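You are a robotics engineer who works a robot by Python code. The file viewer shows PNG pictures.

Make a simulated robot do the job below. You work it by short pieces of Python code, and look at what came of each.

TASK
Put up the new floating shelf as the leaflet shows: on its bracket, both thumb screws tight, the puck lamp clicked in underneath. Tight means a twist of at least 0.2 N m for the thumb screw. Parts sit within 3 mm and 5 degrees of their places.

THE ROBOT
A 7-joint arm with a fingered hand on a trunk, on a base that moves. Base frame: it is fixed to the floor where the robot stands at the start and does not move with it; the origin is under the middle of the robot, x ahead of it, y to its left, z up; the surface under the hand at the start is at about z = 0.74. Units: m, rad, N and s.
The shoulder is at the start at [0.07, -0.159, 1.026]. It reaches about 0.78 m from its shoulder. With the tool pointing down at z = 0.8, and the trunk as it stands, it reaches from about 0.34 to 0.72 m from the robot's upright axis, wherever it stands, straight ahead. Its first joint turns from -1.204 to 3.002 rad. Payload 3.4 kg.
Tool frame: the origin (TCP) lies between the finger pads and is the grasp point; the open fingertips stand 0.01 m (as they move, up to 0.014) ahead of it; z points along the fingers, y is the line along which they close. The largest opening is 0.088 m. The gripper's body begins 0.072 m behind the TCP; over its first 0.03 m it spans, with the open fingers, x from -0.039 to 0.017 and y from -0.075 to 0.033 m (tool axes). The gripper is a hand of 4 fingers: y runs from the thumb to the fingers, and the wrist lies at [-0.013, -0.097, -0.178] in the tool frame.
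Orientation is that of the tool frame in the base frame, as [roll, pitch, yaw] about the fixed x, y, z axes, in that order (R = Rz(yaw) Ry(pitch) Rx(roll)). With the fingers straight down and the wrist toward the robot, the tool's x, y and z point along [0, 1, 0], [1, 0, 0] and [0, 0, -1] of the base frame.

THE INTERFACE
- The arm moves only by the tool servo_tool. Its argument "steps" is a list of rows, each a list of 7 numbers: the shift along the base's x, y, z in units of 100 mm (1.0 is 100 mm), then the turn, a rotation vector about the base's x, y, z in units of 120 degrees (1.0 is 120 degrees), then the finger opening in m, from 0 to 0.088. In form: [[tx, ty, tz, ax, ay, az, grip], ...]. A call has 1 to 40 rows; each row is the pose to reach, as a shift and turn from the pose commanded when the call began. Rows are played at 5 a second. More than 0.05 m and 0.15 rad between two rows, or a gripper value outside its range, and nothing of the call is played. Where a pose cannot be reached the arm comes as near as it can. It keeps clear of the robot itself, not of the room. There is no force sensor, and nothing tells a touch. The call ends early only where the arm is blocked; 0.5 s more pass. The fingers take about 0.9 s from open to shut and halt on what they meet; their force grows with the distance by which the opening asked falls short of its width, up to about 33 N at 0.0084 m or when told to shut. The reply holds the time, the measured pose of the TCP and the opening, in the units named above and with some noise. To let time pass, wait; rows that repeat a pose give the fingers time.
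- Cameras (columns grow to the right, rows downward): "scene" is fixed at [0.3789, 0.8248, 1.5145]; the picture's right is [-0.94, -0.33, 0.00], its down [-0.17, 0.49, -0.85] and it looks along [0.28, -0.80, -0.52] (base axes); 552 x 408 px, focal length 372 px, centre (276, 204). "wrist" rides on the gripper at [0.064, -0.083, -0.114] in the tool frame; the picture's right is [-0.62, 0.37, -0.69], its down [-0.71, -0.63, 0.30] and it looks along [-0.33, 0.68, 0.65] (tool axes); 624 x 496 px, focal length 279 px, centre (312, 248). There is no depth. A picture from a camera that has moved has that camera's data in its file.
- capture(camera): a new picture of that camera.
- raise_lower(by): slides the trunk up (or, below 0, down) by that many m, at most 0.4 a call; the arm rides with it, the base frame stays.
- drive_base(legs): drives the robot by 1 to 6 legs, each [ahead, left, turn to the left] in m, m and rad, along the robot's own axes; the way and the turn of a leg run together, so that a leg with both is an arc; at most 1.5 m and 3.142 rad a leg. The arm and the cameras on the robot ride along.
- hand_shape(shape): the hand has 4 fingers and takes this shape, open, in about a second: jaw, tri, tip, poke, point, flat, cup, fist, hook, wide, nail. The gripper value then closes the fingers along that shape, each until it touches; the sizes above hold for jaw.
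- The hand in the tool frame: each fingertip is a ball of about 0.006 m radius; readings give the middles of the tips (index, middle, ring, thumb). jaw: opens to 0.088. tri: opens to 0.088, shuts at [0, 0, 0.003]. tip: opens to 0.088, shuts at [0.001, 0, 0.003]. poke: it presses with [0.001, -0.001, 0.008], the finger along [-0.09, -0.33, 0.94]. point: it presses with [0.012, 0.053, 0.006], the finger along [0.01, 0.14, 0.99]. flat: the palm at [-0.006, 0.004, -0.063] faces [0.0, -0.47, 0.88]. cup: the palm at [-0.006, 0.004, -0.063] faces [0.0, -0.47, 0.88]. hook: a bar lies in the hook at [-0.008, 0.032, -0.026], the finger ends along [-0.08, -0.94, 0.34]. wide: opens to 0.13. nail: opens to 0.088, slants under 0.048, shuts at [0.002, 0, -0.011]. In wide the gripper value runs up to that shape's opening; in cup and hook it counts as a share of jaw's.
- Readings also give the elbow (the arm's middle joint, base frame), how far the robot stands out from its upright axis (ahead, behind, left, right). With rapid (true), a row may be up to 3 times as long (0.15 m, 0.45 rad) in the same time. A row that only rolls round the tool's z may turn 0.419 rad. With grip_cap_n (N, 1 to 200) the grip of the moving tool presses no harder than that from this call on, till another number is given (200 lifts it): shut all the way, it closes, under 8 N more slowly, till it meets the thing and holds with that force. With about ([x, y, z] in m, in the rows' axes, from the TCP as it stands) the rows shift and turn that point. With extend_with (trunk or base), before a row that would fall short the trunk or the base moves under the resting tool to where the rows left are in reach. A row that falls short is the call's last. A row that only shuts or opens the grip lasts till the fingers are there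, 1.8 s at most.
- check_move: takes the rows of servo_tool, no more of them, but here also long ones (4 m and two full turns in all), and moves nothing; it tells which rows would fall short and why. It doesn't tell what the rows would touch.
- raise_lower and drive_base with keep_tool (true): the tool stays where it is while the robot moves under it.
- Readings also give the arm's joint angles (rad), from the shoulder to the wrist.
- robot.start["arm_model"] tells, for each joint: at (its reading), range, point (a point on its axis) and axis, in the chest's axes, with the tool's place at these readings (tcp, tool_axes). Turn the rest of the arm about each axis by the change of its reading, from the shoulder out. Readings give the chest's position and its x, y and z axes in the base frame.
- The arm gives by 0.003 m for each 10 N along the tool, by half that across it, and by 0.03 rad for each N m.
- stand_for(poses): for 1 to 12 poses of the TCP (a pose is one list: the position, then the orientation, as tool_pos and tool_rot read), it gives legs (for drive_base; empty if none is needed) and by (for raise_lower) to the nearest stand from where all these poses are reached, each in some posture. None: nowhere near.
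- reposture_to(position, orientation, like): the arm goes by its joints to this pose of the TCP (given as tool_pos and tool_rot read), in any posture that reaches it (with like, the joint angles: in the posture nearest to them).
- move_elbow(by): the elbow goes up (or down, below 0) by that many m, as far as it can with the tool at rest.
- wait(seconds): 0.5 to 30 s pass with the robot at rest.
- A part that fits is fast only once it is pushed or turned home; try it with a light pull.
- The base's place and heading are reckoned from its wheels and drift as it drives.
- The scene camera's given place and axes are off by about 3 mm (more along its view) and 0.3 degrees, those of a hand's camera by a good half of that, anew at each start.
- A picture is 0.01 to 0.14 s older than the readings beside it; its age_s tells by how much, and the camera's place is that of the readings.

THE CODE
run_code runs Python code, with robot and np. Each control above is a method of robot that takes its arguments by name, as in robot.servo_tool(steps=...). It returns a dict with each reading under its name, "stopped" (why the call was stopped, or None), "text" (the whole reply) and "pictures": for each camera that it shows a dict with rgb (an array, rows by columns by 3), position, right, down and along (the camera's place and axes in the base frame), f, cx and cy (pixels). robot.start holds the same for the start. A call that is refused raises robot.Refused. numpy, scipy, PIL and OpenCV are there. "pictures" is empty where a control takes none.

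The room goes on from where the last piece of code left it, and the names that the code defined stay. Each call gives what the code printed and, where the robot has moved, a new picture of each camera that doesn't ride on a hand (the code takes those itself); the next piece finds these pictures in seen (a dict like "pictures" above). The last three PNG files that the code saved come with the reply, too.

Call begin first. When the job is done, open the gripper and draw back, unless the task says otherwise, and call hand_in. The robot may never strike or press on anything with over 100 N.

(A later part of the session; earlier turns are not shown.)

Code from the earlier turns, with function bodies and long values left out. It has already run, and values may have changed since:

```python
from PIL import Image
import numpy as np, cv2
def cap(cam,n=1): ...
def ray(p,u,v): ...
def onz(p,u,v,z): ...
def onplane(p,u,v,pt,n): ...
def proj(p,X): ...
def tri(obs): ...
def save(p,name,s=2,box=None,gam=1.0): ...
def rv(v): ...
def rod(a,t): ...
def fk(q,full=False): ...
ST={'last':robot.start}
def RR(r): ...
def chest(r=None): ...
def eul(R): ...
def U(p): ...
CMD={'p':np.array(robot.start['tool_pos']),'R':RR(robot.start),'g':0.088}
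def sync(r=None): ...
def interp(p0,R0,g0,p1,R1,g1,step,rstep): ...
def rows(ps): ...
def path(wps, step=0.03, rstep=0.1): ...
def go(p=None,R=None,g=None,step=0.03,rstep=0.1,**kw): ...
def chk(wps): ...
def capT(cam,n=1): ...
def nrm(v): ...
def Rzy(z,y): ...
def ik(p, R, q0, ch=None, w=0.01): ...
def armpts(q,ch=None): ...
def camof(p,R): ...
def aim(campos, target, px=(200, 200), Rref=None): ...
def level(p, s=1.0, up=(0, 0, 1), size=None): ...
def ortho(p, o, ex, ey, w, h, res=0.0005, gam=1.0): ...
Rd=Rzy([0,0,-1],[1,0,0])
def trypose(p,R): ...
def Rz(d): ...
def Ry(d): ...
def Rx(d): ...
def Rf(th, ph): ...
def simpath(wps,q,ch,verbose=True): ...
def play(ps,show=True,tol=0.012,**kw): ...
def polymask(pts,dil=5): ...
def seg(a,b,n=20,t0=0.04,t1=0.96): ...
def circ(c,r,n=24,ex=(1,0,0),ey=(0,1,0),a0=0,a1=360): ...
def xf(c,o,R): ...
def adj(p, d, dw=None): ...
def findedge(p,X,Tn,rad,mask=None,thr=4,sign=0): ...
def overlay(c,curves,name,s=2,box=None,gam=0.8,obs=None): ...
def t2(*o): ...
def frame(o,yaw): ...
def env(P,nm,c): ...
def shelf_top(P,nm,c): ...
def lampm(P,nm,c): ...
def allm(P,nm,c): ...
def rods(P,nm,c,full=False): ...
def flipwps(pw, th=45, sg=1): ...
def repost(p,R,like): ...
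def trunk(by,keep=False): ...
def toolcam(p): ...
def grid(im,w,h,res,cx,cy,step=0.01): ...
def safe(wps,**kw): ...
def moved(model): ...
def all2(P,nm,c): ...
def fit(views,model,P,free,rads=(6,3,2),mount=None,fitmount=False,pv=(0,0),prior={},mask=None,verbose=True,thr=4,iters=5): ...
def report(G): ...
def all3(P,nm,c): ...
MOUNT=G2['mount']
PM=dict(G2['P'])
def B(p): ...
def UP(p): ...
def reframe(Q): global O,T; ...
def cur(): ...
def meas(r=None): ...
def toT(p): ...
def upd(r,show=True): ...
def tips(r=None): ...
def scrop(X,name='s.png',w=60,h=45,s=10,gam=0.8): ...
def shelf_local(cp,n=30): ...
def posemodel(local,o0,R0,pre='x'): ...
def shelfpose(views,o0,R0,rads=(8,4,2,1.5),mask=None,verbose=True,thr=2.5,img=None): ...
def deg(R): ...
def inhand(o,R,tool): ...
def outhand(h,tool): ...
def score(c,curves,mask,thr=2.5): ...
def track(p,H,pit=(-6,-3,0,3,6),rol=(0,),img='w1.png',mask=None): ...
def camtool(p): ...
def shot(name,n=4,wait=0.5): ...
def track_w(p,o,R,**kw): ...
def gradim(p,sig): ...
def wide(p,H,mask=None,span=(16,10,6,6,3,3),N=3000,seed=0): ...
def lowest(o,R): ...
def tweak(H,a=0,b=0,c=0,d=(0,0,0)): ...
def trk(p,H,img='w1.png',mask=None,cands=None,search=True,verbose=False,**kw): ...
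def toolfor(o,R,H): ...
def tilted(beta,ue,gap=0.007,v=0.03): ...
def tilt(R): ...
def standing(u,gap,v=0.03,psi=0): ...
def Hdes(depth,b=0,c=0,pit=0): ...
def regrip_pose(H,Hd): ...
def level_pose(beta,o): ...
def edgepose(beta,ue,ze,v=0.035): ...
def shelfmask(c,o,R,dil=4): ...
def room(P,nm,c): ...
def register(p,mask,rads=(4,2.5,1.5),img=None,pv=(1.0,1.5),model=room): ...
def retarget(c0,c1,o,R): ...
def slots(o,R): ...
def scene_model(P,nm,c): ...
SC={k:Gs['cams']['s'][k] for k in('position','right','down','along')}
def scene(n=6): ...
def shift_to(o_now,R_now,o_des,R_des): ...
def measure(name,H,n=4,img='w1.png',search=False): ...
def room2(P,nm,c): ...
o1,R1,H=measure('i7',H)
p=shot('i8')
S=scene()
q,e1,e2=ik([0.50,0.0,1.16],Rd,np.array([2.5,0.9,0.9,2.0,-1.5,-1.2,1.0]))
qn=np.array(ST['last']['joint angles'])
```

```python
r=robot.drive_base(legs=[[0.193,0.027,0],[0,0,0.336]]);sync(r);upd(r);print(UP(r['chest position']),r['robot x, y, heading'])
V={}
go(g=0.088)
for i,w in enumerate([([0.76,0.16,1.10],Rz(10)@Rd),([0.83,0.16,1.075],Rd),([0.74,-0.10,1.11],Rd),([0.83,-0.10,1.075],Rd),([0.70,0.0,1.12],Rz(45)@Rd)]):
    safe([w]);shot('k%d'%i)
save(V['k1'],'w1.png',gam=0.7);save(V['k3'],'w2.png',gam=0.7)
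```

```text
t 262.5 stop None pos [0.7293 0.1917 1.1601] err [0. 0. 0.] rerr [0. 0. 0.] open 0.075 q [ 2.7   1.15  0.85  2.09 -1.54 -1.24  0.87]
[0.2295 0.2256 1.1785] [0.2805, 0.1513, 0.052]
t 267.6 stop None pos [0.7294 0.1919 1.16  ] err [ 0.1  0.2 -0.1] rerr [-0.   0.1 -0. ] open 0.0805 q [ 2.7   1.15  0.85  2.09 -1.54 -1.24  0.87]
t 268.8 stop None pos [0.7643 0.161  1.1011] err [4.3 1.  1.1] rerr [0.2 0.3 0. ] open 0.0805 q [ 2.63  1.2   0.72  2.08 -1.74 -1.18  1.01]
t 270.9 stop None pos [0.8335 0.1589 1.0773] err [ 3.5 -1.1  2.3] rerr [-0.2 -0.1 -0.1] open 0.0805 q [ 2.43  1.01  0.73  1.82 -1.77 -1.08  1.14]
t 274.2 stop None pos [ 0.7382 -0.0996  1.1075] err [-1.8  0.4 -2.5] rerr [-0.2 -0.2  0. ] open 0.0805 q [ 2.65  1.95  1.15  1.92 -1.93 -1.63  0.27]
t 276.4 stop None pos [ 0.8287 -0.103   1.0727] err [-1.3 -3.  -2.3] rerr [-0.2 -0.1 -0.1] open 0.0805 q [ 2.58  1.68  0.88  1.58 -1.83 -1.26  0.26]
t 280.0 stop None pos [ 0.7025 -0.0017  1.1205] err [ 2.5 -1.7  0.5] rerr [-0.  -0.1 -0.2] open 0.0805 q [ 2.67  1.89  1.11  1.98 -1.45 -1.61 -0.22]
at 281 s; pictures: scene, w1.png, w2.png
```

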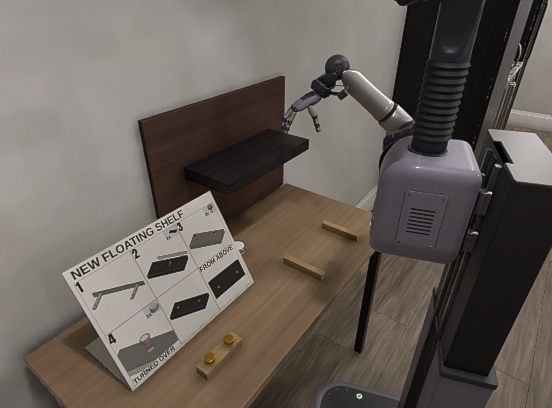

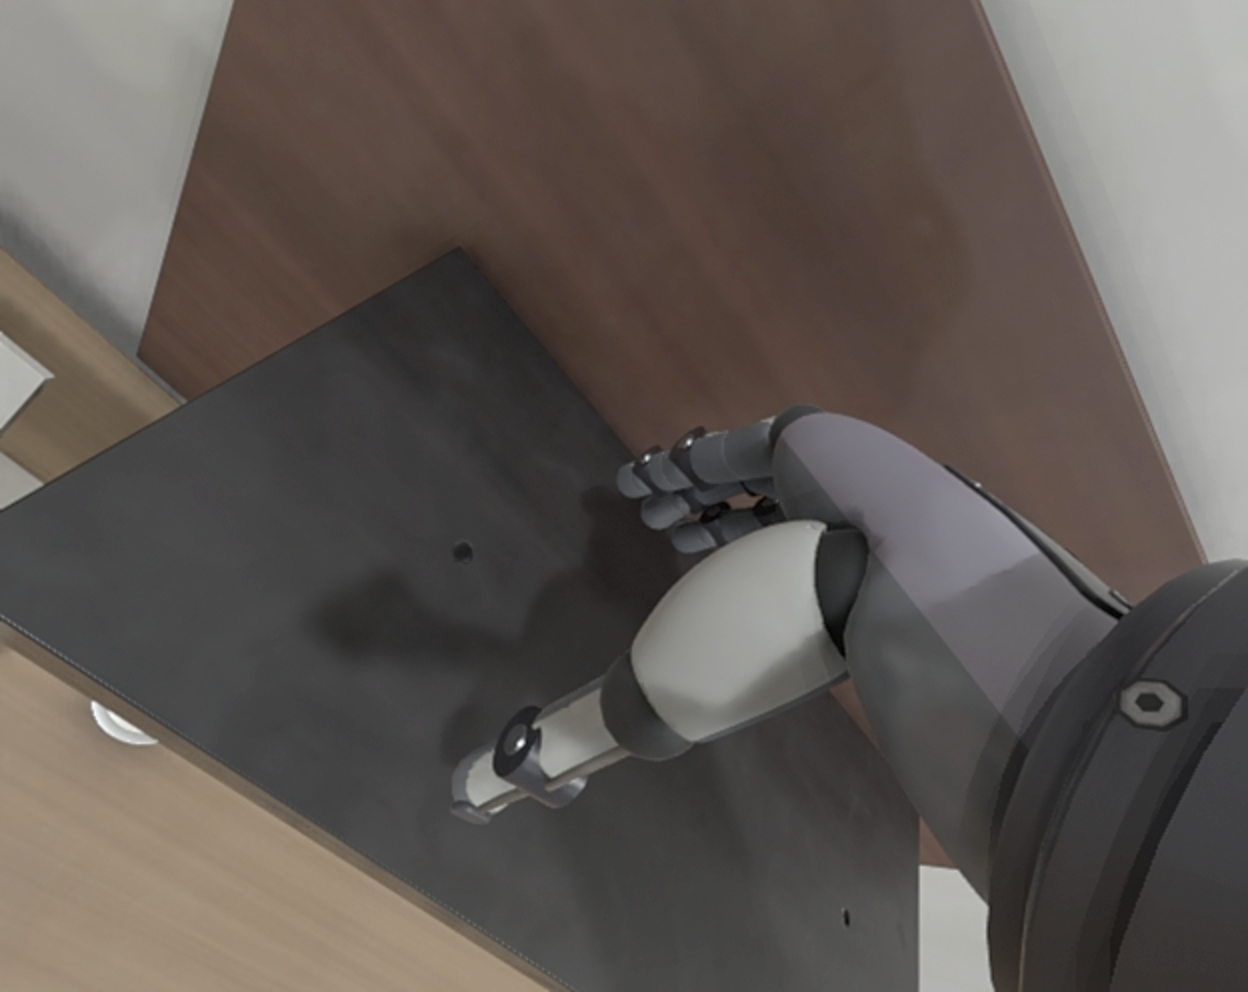

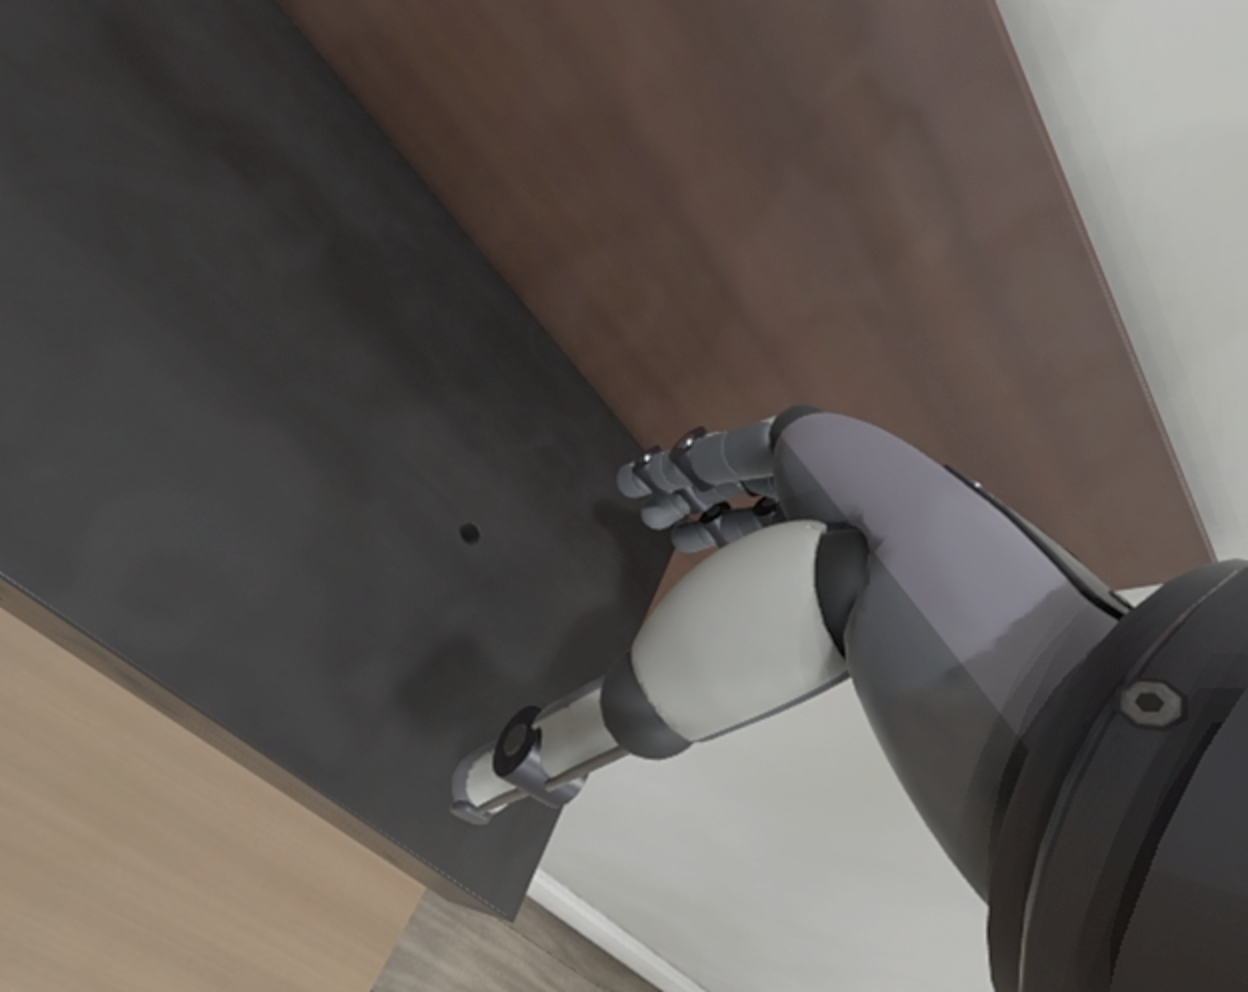

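```python
PM.update(mu=.855,mv=.05,mz=1.0103,ma=0.,mb=0.,mc=0.,ha=-0.01,hr=0.0036,hs=0.13)
def mshelf(P): return np.array([P['mu'],P['mv'],P['mz']]),rv([P['ma'],P['mb'],P['mc']])
def visible(X,cp,o,R):
    # is the segment cp->X free of the shelf box?
    a=(cp-o)@R;d=(X-o)@R-a;h=np.array([.092,.212,.021])
    with np.errstate(divide='ignore',invalid='ignore'):
        t1=(-h-a)/d;t2=(h-a)/d
    tn=np.minimum(t1,t2).max(1);tf=np.maximum(t1,t2).min(1)
    return ~((tn<tf)&(tn<1)&(tf>0))
SO=np.array([.855,.05,1.0103])
def room3(P,nm,c):
    o,R=mshelf(P);M={}
    for k,v in env(P,nm,c).items():
        if k[0]=='b': continue
        X=v[0].copy();X[~visible(X,np.round(c['position'],2),SO,np.eye(3))]=c['position']+1e-3;M[k]=(X,v[1])
    cp=(c['position']-o)@R;S=shelf_local(cp,20)
    if cp[2]>0.019:
        for s,n in((1,'L'),(-1,'R')):
            if np.linalg.norm(cp[:2]-[0,s*.13])<0.22: S['h'+n]=circ([P['ha'],s*P['hs'],0.019],P['hr'],8)
    M.update({'s'+k:xf(v,o,R) for k,v in S.items()});return M
vs={k:V[k] for k in V}
G=fit(vs,moved(room3),PM,['du','dv','dyaw'],rads=(12,8,4),pv=(0.7,1.5))
G=fit(vs,moved(room3),G['P'],['du','dv','dyaw','dz','mu','mv','mz','ma','mb','mc','ha','hr','hs'],rads=(3,2,1.5),pv=(0.7,1.5),thr=2.5);report(G);print(np.round(G['DW'],1))
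ims=[]
for k,s in(('k1',1),('k3',-1)):
    m=moved(room3)(G['P'],k,V[k]);c=proj(G['cams'][k],m['shL' if s>0 else 'shR'][0].mean(0))
    ims.append(overlay(G['cams'][k],m,None,16,(int(c[0])-16,int(c[1])-16,int(c[0])+16,int(c[1])+16),0.45))
Image.fromarray(np.hstack(ims)).save('h.png');overlay(G['cams']['k4'],moved(room3)(G['P'],'k4',V['k4']),'w1.png');
```

```text
n 411 med 0.119 in<.7 0.95 du=2.5(0.3) dv=3.4(0.3) dyaw=5.7(0.7)
n 458 med 0.114 in<.7 0.98 du=3.0(0.4) dv=3.5(0.5) dyaw=5.4(0.9) dz=0.2(0.4) mu=855.2(0.2) mv=50.0(0.2) mz=1009.6(0.1) ma=0.5(0.5) mb=-4.3(0.7) mc=0.1(0.6) ha=-9.5(0.1) hr=3.2(0.1) hs=129.7(0.1)
k0 pL:12/0.0 pR:2/-0.3 pTb:9/-0.0 tR:1/0.2 sFP:25/-0.1 sFT:14/0.2 sFL:4/-0.4 sBT:10/0.1 sRT:9/-0.2 sLT:14/0.1 shL:8/0.4
k1 pL:9/-0.1 pR:1/0.1 pTb:7/0.1 sFP:18/0.0 sFT:15/-0.0 sBT:6/0.2 sRT:7/0.1 sLT:13/0.1 shL:8/-0.1
k2 pR:2/0.2 pTb:7/0.1 tR:3/-0.1 sFP:24/-0.1 sFT:22/0.1 sFR:3/-0.0 sBT:12/0.2 sRT:6/0.1 shR:8/0.2
k3 pT:7/-0.0 tR:2/0.0 sFP:14/-0.0 sFT:13/0.0 sFR:4/0.0 sBT:9/-0.2 sRT:2/0.1 shR:8/-0.3
k4 pL:9/0.1 pTb:12/-0.0 tR:1/0.2 sFP:33/-0.1 sFT:25/0.3 sFL:4/0.2 sBT:10/0.2 sRT:12/-0.1 sLT:14/-0.0
[[ 0.1 -0.7 -0.9  0.5  1.8  1.9]
 [ 1.5  0.3 -0.3 -1.6 -0.1  0.8]
 [-1.2 -0.6  1.9  0.5  1.5  0.3]
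 [ 0.7  0.6 -0.1 -0.   0.4  0.1]
 [-1.1  0.4 -0.5  0.2 -1.4 -1.7]]
at 281 s; pictures: h.png, w1.png
```

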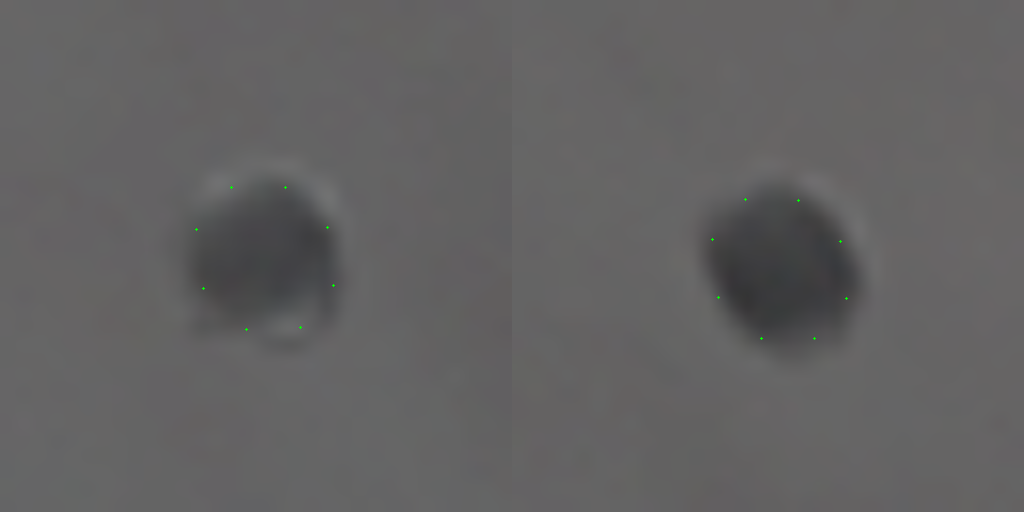

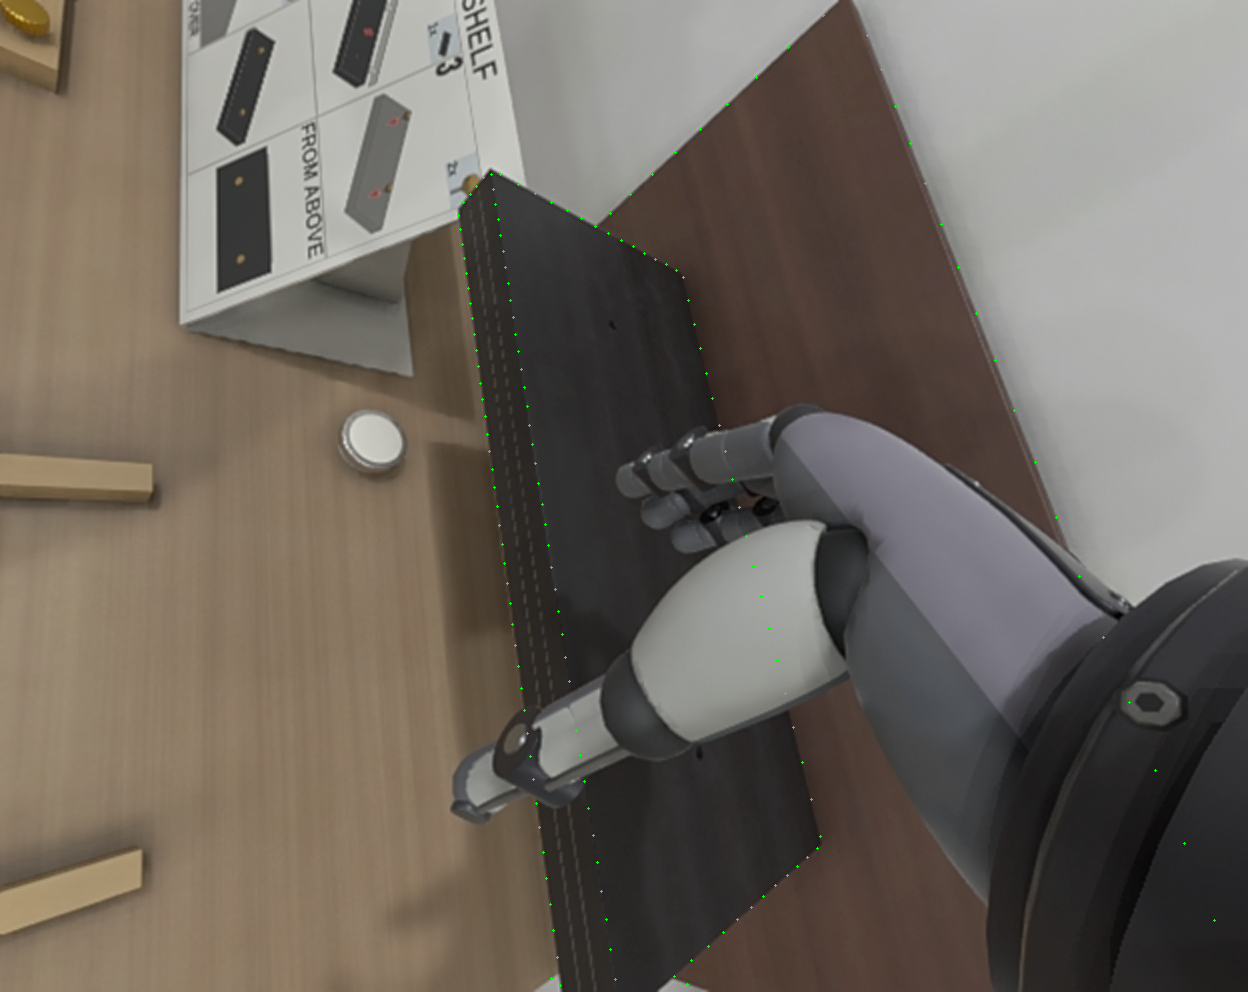

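```python
PM=dict(G['P']);reframe(PM);PM.update(du=0.,dv=0.,dz=0.,dyaw=0.,ha=-0.0097,hs=.13,hr=0.0035)
V={}
safe([([0.68,0.15,1.11],Rz(20)@Rd),([0.62,0.36,1.05],Rz(30)@Rd),([0.57,0.46,0.90],Rz(30)@Rd)])
shot('s0')
safe([([0.56,0.49,0.83],Rz(10)@Rd)]);shot('s1')
safe([([0.57,0.54,0.83],Rz(55)@Rd)]);shot('s2')
save(V['s1'],'w1.png');
for sh in('tip','tri'):
    r=robot.hand_shape(shape=sh);upd(r,False);CMD['g']=0.088;print(sh,r['fingertips'])
    for g in(0.045,0.026):
        r=play(path([(None,None,g)]),show=False);print(g,r['opening'],r['fingertips'])
    p=shot('z'+sh,n=2);save(p,sh+'.png',4,(180,180,440,420))
```

```text
t 288.1 stop None pos [0.5702 0.4618 0.9013] err [0.2 1.8 1.3] rerr [ 0.1 -0.1 -0. ] open 0.0805 q [ 1.85  0.1   1.01  2.03 -2.26 -1.15  2.02]
t 290.3 stop None pos [0.5608 0.4895 0.8304] err [ 0.8 -0.5  0.4] rerr [-0.1  0.2  0.2] open 0.0805 q [ 1.61 -0.13  0.98  1.72 -2.21 -1.34  2.26]
t 293.2 stop None pos [0.571  0.5403 0.8321] err [1.  0.3 2.1] rerr [0.  0.3 0.1] open 0.0805 q [ 1.7  -0.09  0.88  1.64 -2.36 -0.72  1.68]
tip [[-0.0003, 0.0488, 0.0013], [-0.0073, -0.0023, -0.0358], [-0.0214, -0.0061, -0.0437], [0.0007, -0.0492, 0.0006]]
0.045 0.0435 [[-0.0001, 0.0277, 0.0036], [-0.0079, -0.0026, -0.0391], [-0.021, -0.0048, -0.0453], [0.0002, -0.0295, 0.0026]]
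0.026 0.0227 [[0.0, 0.017, 0.0035], [-0.007, -0.0031, -0.0396], [-0.021, -0.0064, -0.0458], [-0.0004, -0.0188, 0.0037]]
tri [[0.0078, 0.0488, 0.0024], [-0.0081, 0.0458, 0.0031], [-0.021, -0.0064, -0.0458], [0.0003, -0.0494, 0.0003]]
0.045 0.0434 [[0.007, 0.0284, 0.0039], [-0.0076, 0.0271, 0.0039], [-0.021, -0.0064, -0.0458], [0.0001, -0.0282, 0.0022]]
0.026 0.0238 [[0.0073, 0.0156, 0.0032], [-0.0069, 0.0161, 0.0035], [-0.0207, -0.0054, -0.0469], [0.0002, -0.0159, 0.0004]]
at 303 s; pictures: scene, w1.png, tip.png, tri.png
```

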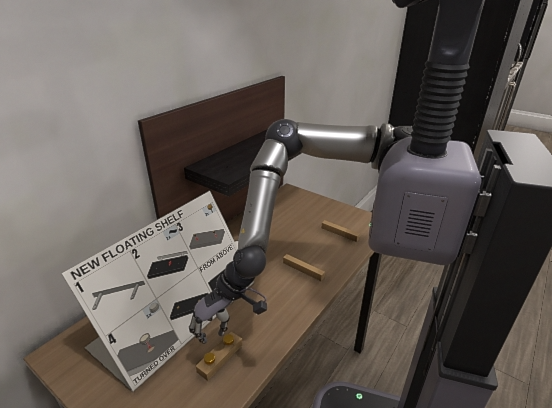

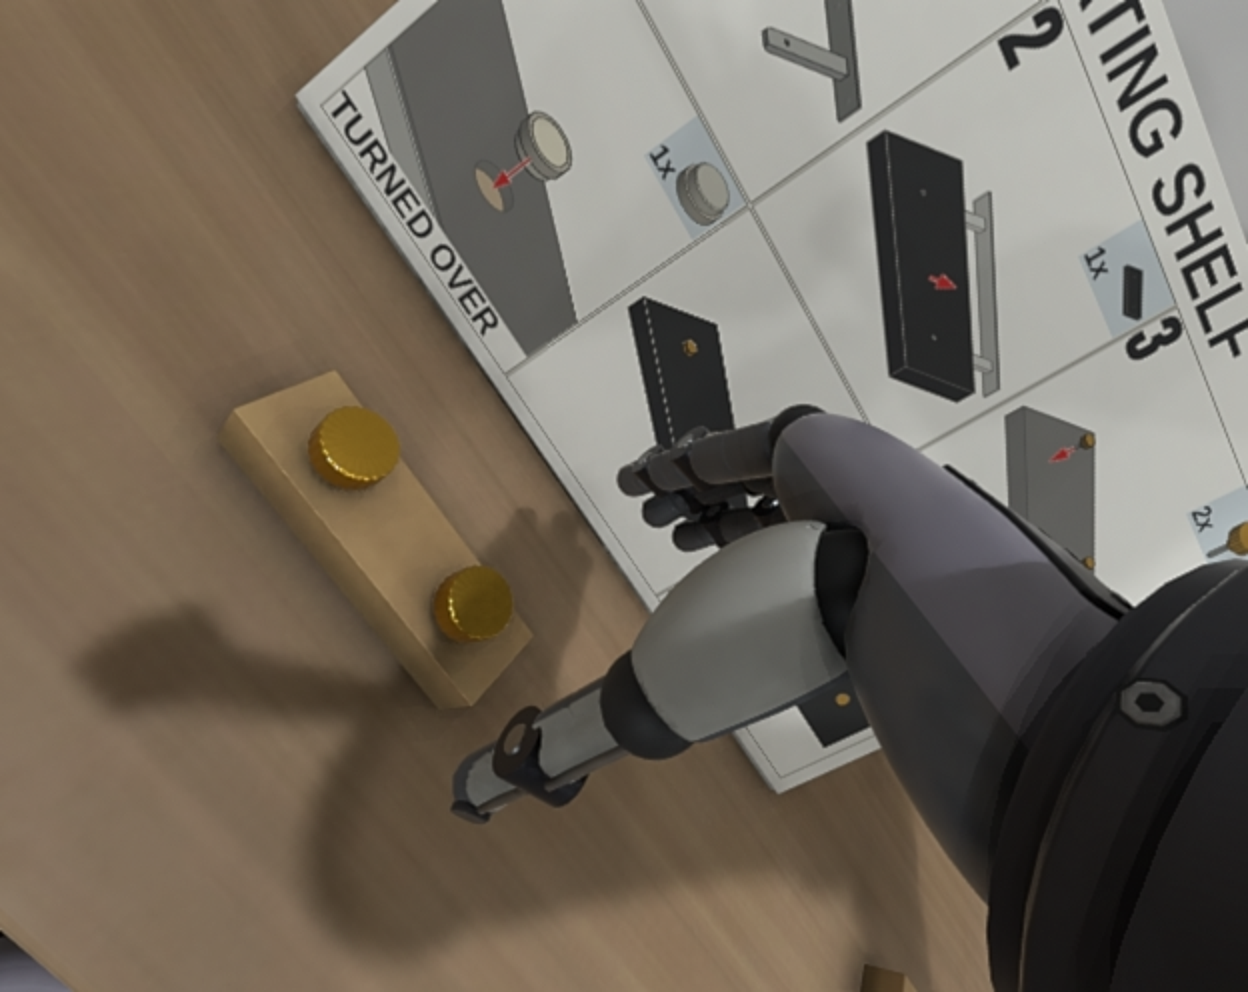

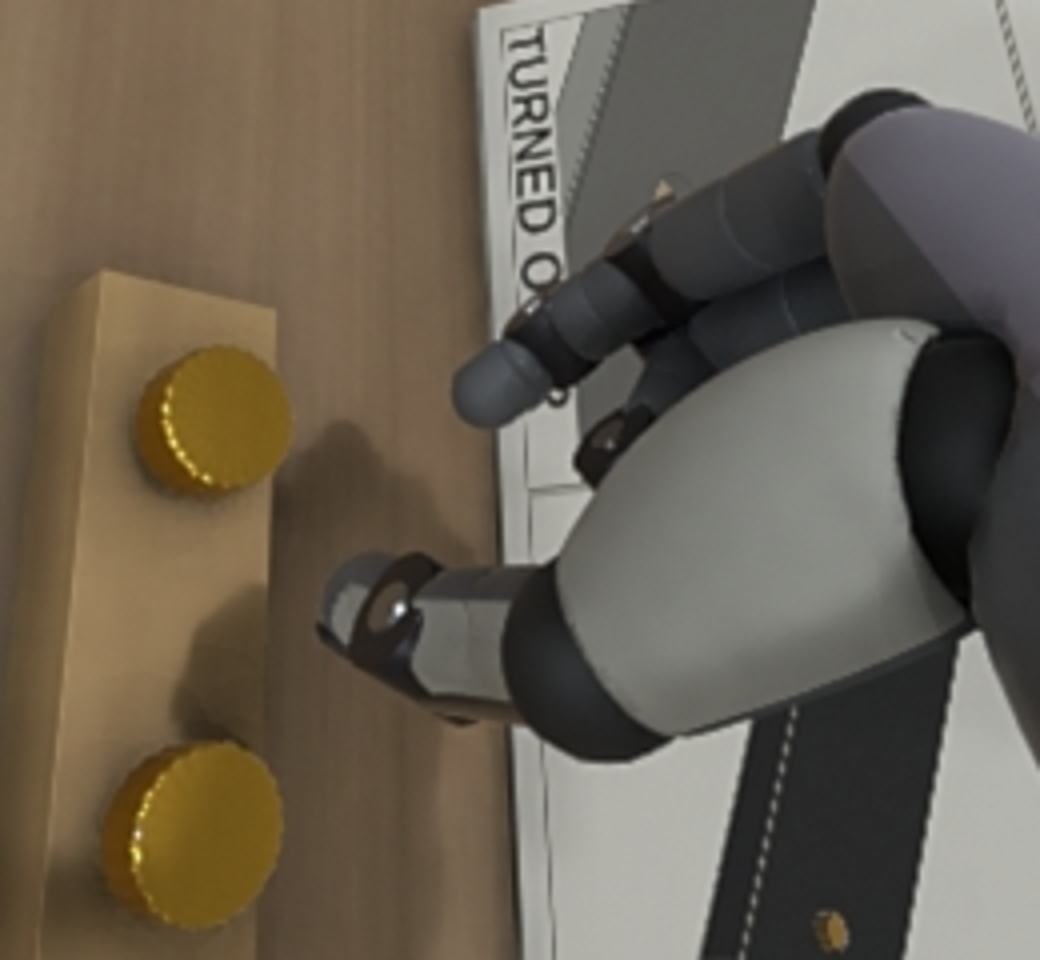

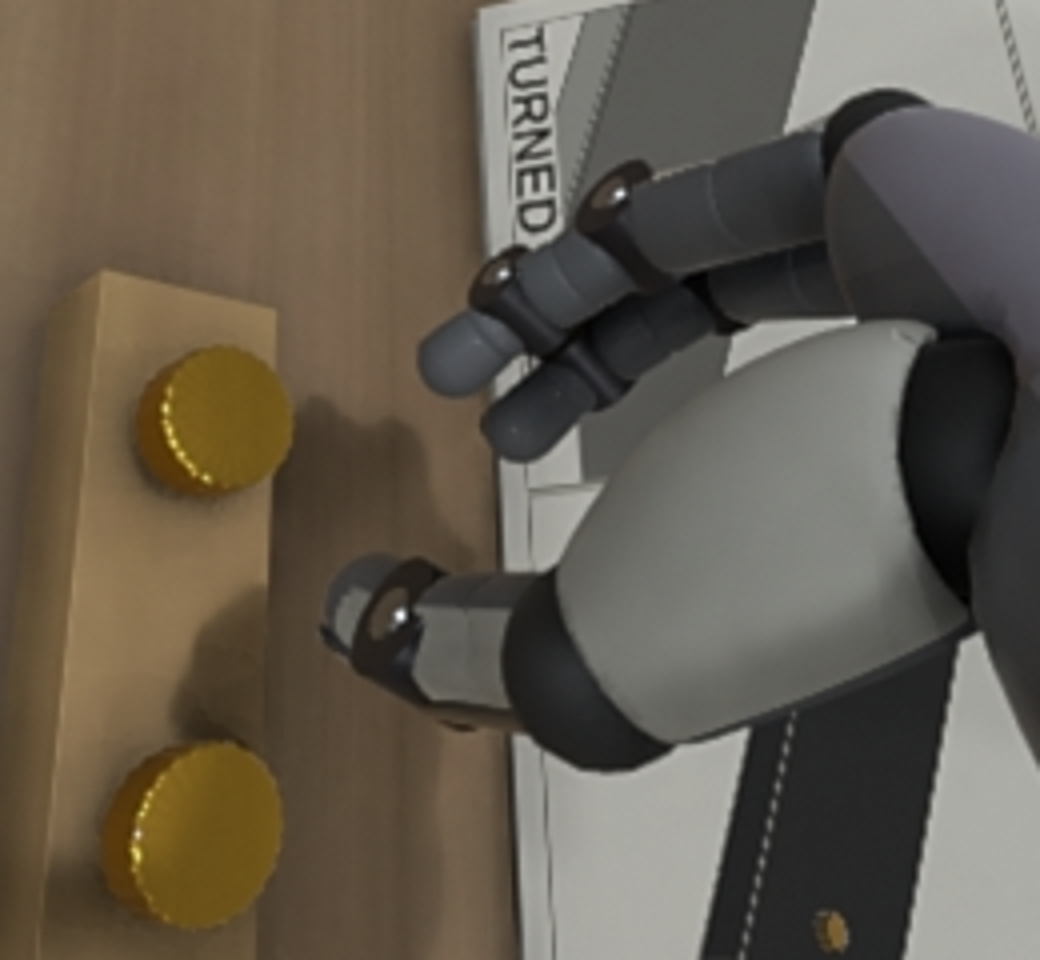

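```python
cs={k:adj(V[k],MOUNT) for k in('s0','s1','s2')}
A2=tri([(cs['s1'],356/2,444/2),(cs['s2'],180+227/4,180+418/4)]);A1=tri([(cs['s1'],479/2,600/2),(cs['s2'],180+208/4,180+834/4)]);print(A1,A2)
Bc=tri([(cs['s1'],237/2,409/2),(cs['s2'],180+105/4,180+271/4)]);Bd=tri([(cs['s1'],337/2,371/2),(cs['s2'],180+275/4,180+310/4)]);print(Bc,Bd,onz(cs['s1'],471/2,704/2,Bc[0][2]))
def knob(cp,c,r,h,ax=(0,0,1),n=10,span=65):
    # c: centre of the top face, ax: its outward normal
    ax=nrm(ax);d=cp-c;ex=nrm(d-ax*(d@ax));ey=np.cross(ax,ex)
    return {'F':circ(c,r,n,ex,ey,180-span,180+span),'N':circ(c-ax*h,r,n,ex,ey,-span,span)}
def screws(P,nm,c):
    M={k:v for k,v in env(P,nm,c).items() if k[0]=='l'}
    for i in'12':
        for k,v in knob(c['position'],np.array([P['c%su'%i],P['c%sv'%i],P['cz']]),P['cr'],P['ch']).items(): M[i+k]=v
    a,b,l,r_,z=P['b0'],P['b1'],P['bl'],P['br'],P['bzz']
    M['bB']=seg([b,r_,z],[b,l,z],12);M['bL']=seg([a,l,z],[b,l,z],5);M['bF']=seg([a,r_,z],[a,l,z],12)
    if c['position'][1]>r_: M['bR']=seg([a,r_,z],[b,r_,z],5)
    return M
PS=dict(PM,c1u=A1[0][0],c1v=A1[0][1],c2u=A2[0][0],c2v=A2[0][1],cz=A1[0][2],cr=.013,ch=.012,b0=Bc[0][0],b1=Bd[0][0],bl=Bc[0][1],br=Bc[0][1]-.12,bzz=Bc[0][2])
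Gk=fit({k:V[k] for k in cs},screws,PS,'c1u c1v c2u c2v cz cr ch b0 b1 bl br bzz'.split(),rads=(4,2.5,1.5),pv=(0.7,1.5));report(Gk);print(np.round(Gk['DW'],1));PS=Gk['P']
ims=[]
for k in cs:
    for i in'12':
        c=proj(Gk['cams'][k],[PS['c%su'%i],PS['c%sv'%i],PS['cz']-.006]);ims.append(overlay(Gk['cams'][k],screws(PS,k,V[k]),None,7,(int(c[0])-35,int(c[1])-35,int(c[0])+35,int(c[1])+35),0.8))
Image.fromarray(np.vstack([np.hstack(ims[0::2]),np.hstack(ims[1::2])])).save('h.png')
```

```text
(array([0.5703, 0.4968, 0.7728]), [[-0.5, 0.5], [0.7, -0.2]]) (array([0.5683, 0.5624, 0.7751]), [[0.0, -0.0], [-0.0, -0.0]])
(array([0.5475, 0.5872, 0.7691]), [[-1.0, 0.7], [1.0, -0.1]]) (array([0.5805, 0.5864, 0.771 ]), [[-0.8, 0.6], [0.9, -0.1]]) [0.5477 0.4721 0.7691]
n 249 med 0.096 in<.7 0.86 c1u=567.9(0.5) c1v=498.3(0.2) c2u=567.7(0.5) c2v=562.2(0.3) cz=780.3(0.9) cr=11.1(0.1) ch=17.1(0.5) b0=548.8(0.4) b1=584.8(0.5) bl=590.0(0.4) br=470.1(0.2) bzz=764.2(0.9)
s0 lR:7/0.0 lT:10/0.0 lL:11/0.0 1F:10/0.0 1N:9/-0.1 2F:10/-0.1 2N:9/0.0 bB:12/0.1 bL:5/-0.1 bF:12/-0.0 bR:5/-0.1
s1 lR:3/0.1 lT:3/-0.0 lL:2/-0.0 1F:10/0.2 1N:10/0.1 2F:10/-0.2 2N:10/0.0 bB:9/0.0 bL:5/-0.0 bF:11/-0.1 bR:5/-0.0
s2 lT:1/-0.1 lL:14/-0.1 1N:8/0.7 2F:10/-0.0 2N:10/-0.2 bB:6/-0.0 bL:5/0.1 bF:12/0.1 bR:5/0.0
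[[ 0.1  0.4  0.9  0.6 -1.2 -0.1]
 [-0.6  0.9  0.7 -0.2  0.7  0.1]
 [ 0.2  0.6  0.2  0.2 -1.   1. ]]
at 303 s; pictures: h.png
```

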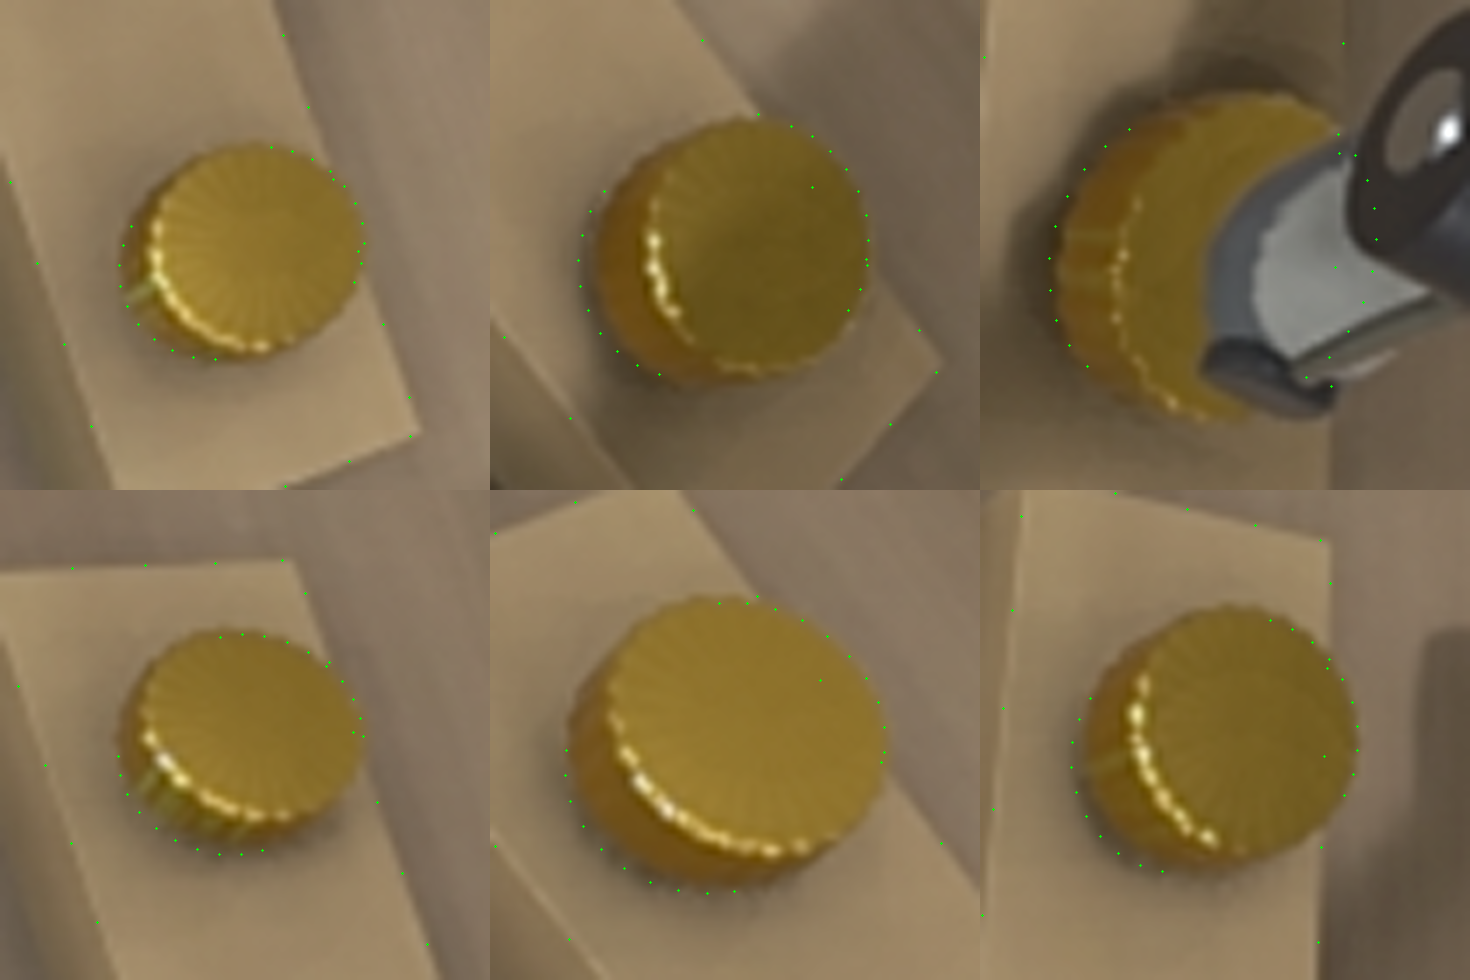

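```python
def gold(p):
    I=p['rgb'].astype(np.float32);g=np.clip(((I[...,0]+I[...,1])/2-I[...,2])/((I[...,0]+I[...,1])/2+8),0,1)*255
    q={k:v for k,v in p.items() if k!='f32'};q['rgb']=np.repeat(g[...,None],3,2).astype(np.uint8);return q
def knobs(P,nm,c):
    M={}
    for i in'12':
        for k,v in knob(c['position'],np.array([P['c%su'%i],P['c%sv'%i],P['cz']]),P['cr'],P['ch'],n=14,span=85).items(): M[i+k]=v
    return M
vs={k:gold(Gk['cams'][k]) for k in cs}
G3=fit(vs,knobs,dict(PS,ch=.012,cr=.012,cz=.778),'c1u c1v c2u c2v cz cr ch'.split(),rads=(3,2,1.5),mount=np.zeros(6),thr=8);report(G3);PS=G3['P']
ims=[]
for k in cs:
    for i in'12':
        c=proj(Gk['cams'][k],[PS['c%su'%i],PS['c%sv'%i],PS['cz']-.006]);ims.append(overlay(vs[k] if i=='1' else Gk['cams'][k],knobs(PS,k,V[k]),None,7,(int(c[0])-35,int(c[1])-35,int(c[0])+35,int(c[1])+35),0.8))
Image.fromarray(np.vstack([np.hstack(ims[0::2]),np.hstack(ims[1::2])])).save('h.png')
```

```text
n 151 med 0.111 in<.7 0.96 c1u=567.0(0.1) c1v=498.1(0.0) c2u=567.0(0.1) c2v=562.3(0.1) cz=779.6(0.2) cr=12.1(0.0) ch=9.7(0.2)
s0 1F:14/0.0 1N:14/0.0 2F:14/0.0 2N:14/0.1
s1 1F:14/0.0 1N:14/0.1 2F:14/-0.2 2N:14/-0.0
s2 1N:11/-0.2 2F:14/0.1 2N:14/-0.1
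at 303 s; pictures: h.png
```

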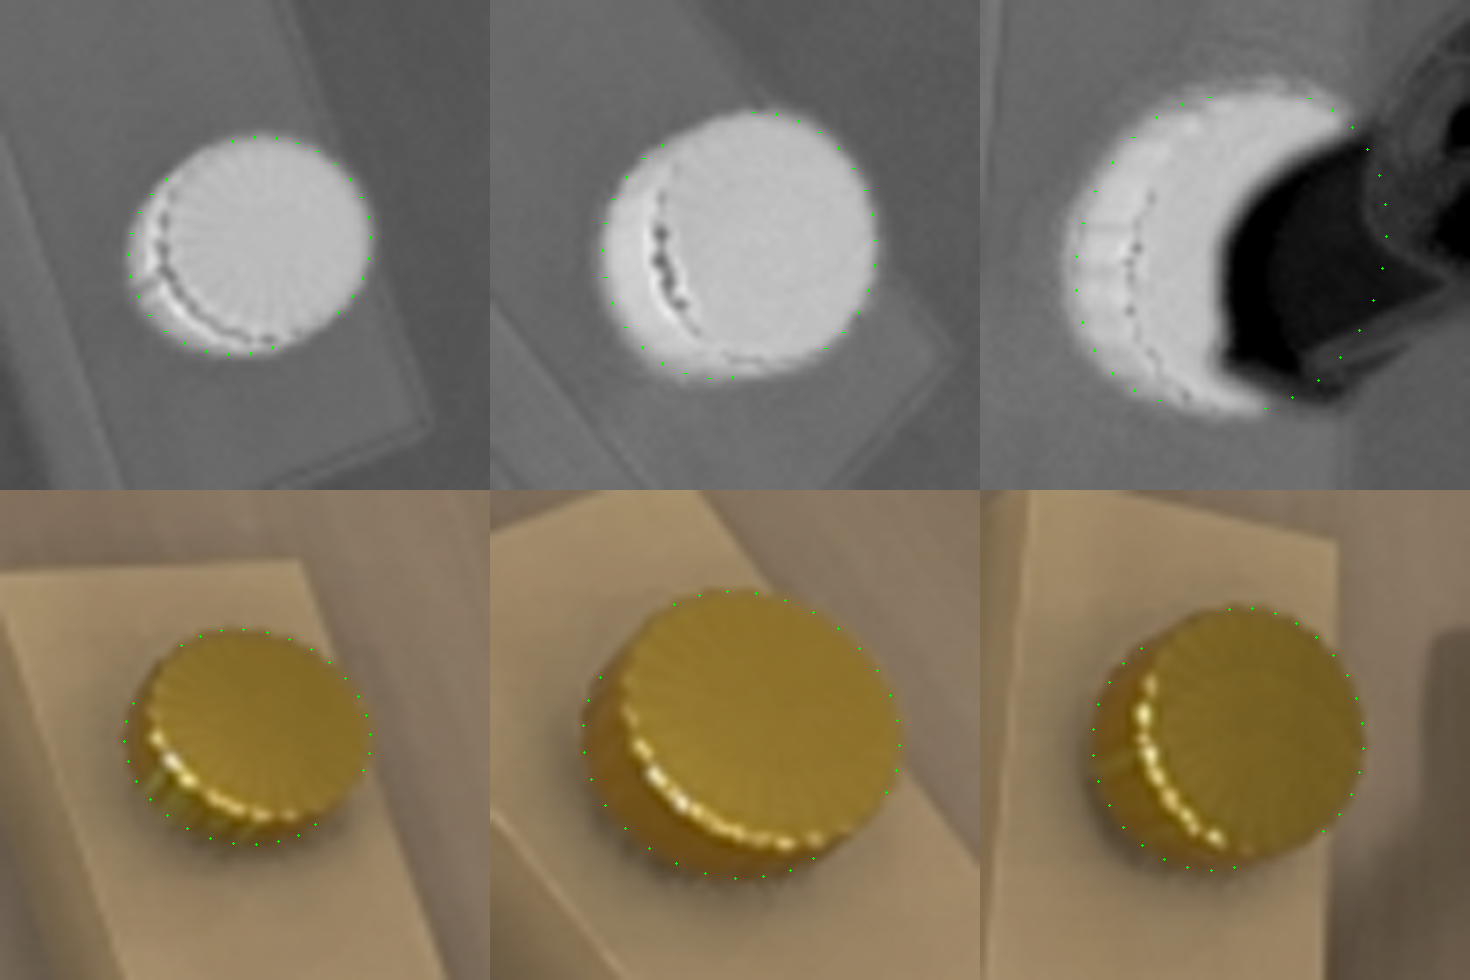

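```python
HB=polymask([(690,430),(795,402),(870,420),(950,462),(1135,600),(1248,555),(1248,992),(985,992),(985,900),(850,680),(660,768),(605,720),(635,640),(700,555),(680,480)],3)
TC=adj(camof(np.zeros(3),np.eye(3)),MOUNT)
def handmask(r=None,ex=0.0):
    r=r or ST['last'];ft=np.array(r['fingertips']);m=HB.astype(np.uint8).copy()
    for tip,base,r0,r1 in((ft[0],[.010,.037,-.03],.0068,.009),(ft[1],[-.009,.044,-.035],.0068,.009),(ft[2],[-.024,.042,-.04],.0068,.009),(ft[3],[0,-.033,-.04],.0072,.011)):
        for t in np.linspace(0,1,14):
            X=tip+(np.array(base)-tip)*t;d=(X-TC['position'])@TC['along'];uv=proj(TC,X)
            cv2.circle(m,(int(uv[0]),int(uv[1])),int(np.ceil(279*(r0+(r1-r0)*min(1,2*t)+ex)/d))+1,1,-1)
    return m>0
KR,KH=0.0121,0.0097
def seeknob(p,c0,prior=(0.003,0.003,0.002),tilt=False,ax0=(0,0,1),rads=(6,3,2,1.5),img='h.png',cam=None,zoom=45):
    q=gold(cam or adj(p,MOUNT));q['mask']=p['hm']
    def get(P): return np.array(c0)+[P['u'],P['v'],P['z']],rv([P['a'],P['b'],0])@np.array(ax0,float)
    def m(P,nm,c):
        o,ax=get(P);return knob(c['position'],o,KR,KH,ax,n=20,span=87)
    G=fit({'g':q},m,dict(u=0.,v=0.,z=0.,a=0.,b=0.),['u','v','z']+(['a','b'] if tilt else []),rads=rads,mount=np.zeros(6),thr=12,prior=dict(u=prior[0],v=prior[1],z=prior[2],a=0.1,b=0.1),verbose=False)
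    o,ax=get(G['P']);al=np.concatenate(list(G['det'].values()))
    if img:
        c=cam or adj(p,MOUNT);uv=proj(c,o);overlay(c,m(G['P'],'g',q),img,10,(int(uv[0])-zoom,int(uv[1])-zoom,int(uv[0])+zoom,int(uv[1])+zoom),0.7,G['obs']['g'])
    t,R=p['tool'];print('knob',o,'in tool',np.round((o-t)@R*1e3,1),'axis in tool',np.round(np.degrees(-ax@R)[:2],1),'n',len(al),'med',round(np.median(abs(al)),2),'sd',np.round(G['sd'],1))
    return o,ax
def shot(name,n=4,wait=0.5):
    if wait: upd(robot.wait(seconds=wait),False)
    p=capT('wrist',n);p['tool']=camtool(p);p['read']=meas();p['g']=ST['last']['opening'];p['hm']=handmask();V[name]=p;return p
K1=np.array([0.567,0.4981,0.7796]);K2=np.array([0.567,0.5623,0.7796])
RK=Rz(25)@Rd
safe([(K1+[0,0,0.04],RK,0.042),(K1+[0,0,0.012],RK)],step=0.012)
p=shot('p0');o,_=seeknob(p,K1)
```

```text
t 304.9 stop None pos [0.5672 0.4981 0.792 ] err [0.2 0.  0.4] rerr [-0.3  0.1  0.1] open 0.0405 q [ 1.56 -0.12  0.88  1.67 -2.39 -1.13  2.12]
knob [0.5623 0.4977 0.784 ] in tool [ 1.9 -4.3  8. ] axis in tool [ 0.1 -0. ] n 31 med 0.19 sd [0.3 0.1 0.4]
at 305 s; pictures: scene, h.png
```

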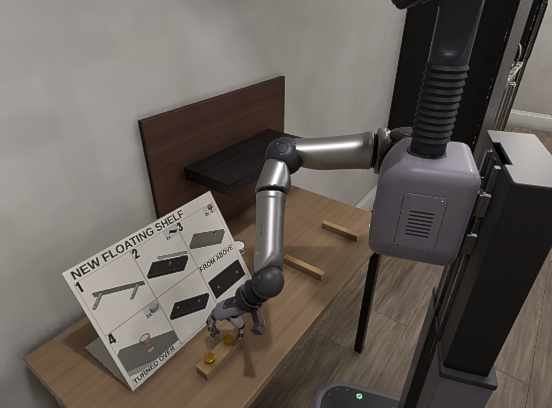

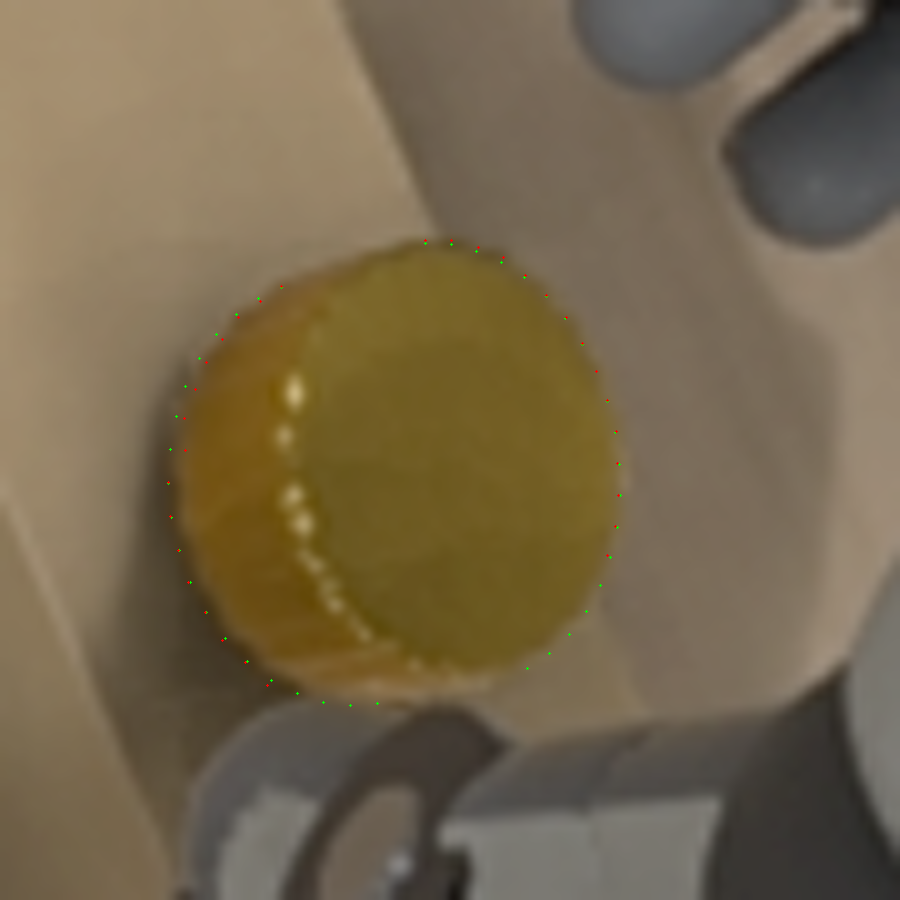

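```python
o,_=seeknob(p,K1,prior=(0.003,0.003,0.00003),img=None)
safe([(np.array([0.5667,0.498,0.7776]),RK)],step=0.005)
play(path([(None,None,0.0)]),grip_cap_n=12)
p=shot('p1');print(ST['last']['fingertips'],ST['last']['opening']);o,_=seeknob(p,K1,prior=(0.003,0.003,0.00003),img='h0.png')
safe([(cur()[0]+[0,0,0.04],)],step=0.005)
p=shot('p2');print(ST['last']['fingertips'],ST['last']['opening']);save(p,'w1.png',9,(220,250,340,370),0.7)
```

```text
knob [0.5664 0.4972 0.7796] in tool [-0.2 -0.8 12.4] axis in tool [ 0.1 -0. ] n 27 med 0.15 sd [0.1 0.1 0. ]
t 306.4 stop None pos [0.5694 0.4987 0.7788] err [2.7 0.7 1.2] rerr [-0.3  0.1  0.1] open 0.0405 q [ 1.52 -0.13  0.86  1.63 -2.4  -1.11  2.13]
t 308.1 stop None pos [0.5673 0.4989 0.7777] err [0.6 0.9 0.1] rerr [-0.2  0.1  0.1] open 0.0144 q [ 1.52 -0.13  0.86  1.63 -2.4  -1.12  2.13]
[[0.0083, 0.01, 0.0041], [-0.0074, 0.0125, 0.0031], [-0.0204, -0.0052, -0.0519], [-0.0013, -0.0187, 0.0032]] 0.0144
knob [0.5657 0.4963 0.7796] in tool [-0.9 -3.7 -1.3] axis in tool [0.2 0. ] n 14 med 0.46 sd [0.1 0.1 0. ]
t 310.7 stop None pos [0.5676 0.4988 0.8162] err [ 0.9  0.8 -1.4] rerr [-0.1  0.   0.1] open 0.0144 q [ 1.63 -0.09  0.93  1.74 -2.33 -1.16  2.1 ]
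[[0.0086, 0.0114, 0.004], [-0.0074, 0.0125, 0.0031], [-0.0219, -0.0035, -0.0551], [-0.0005, -0.0186, 0.0027]] 0.0144
at 311 s; pictures: scene, h0.png, w1.png
```

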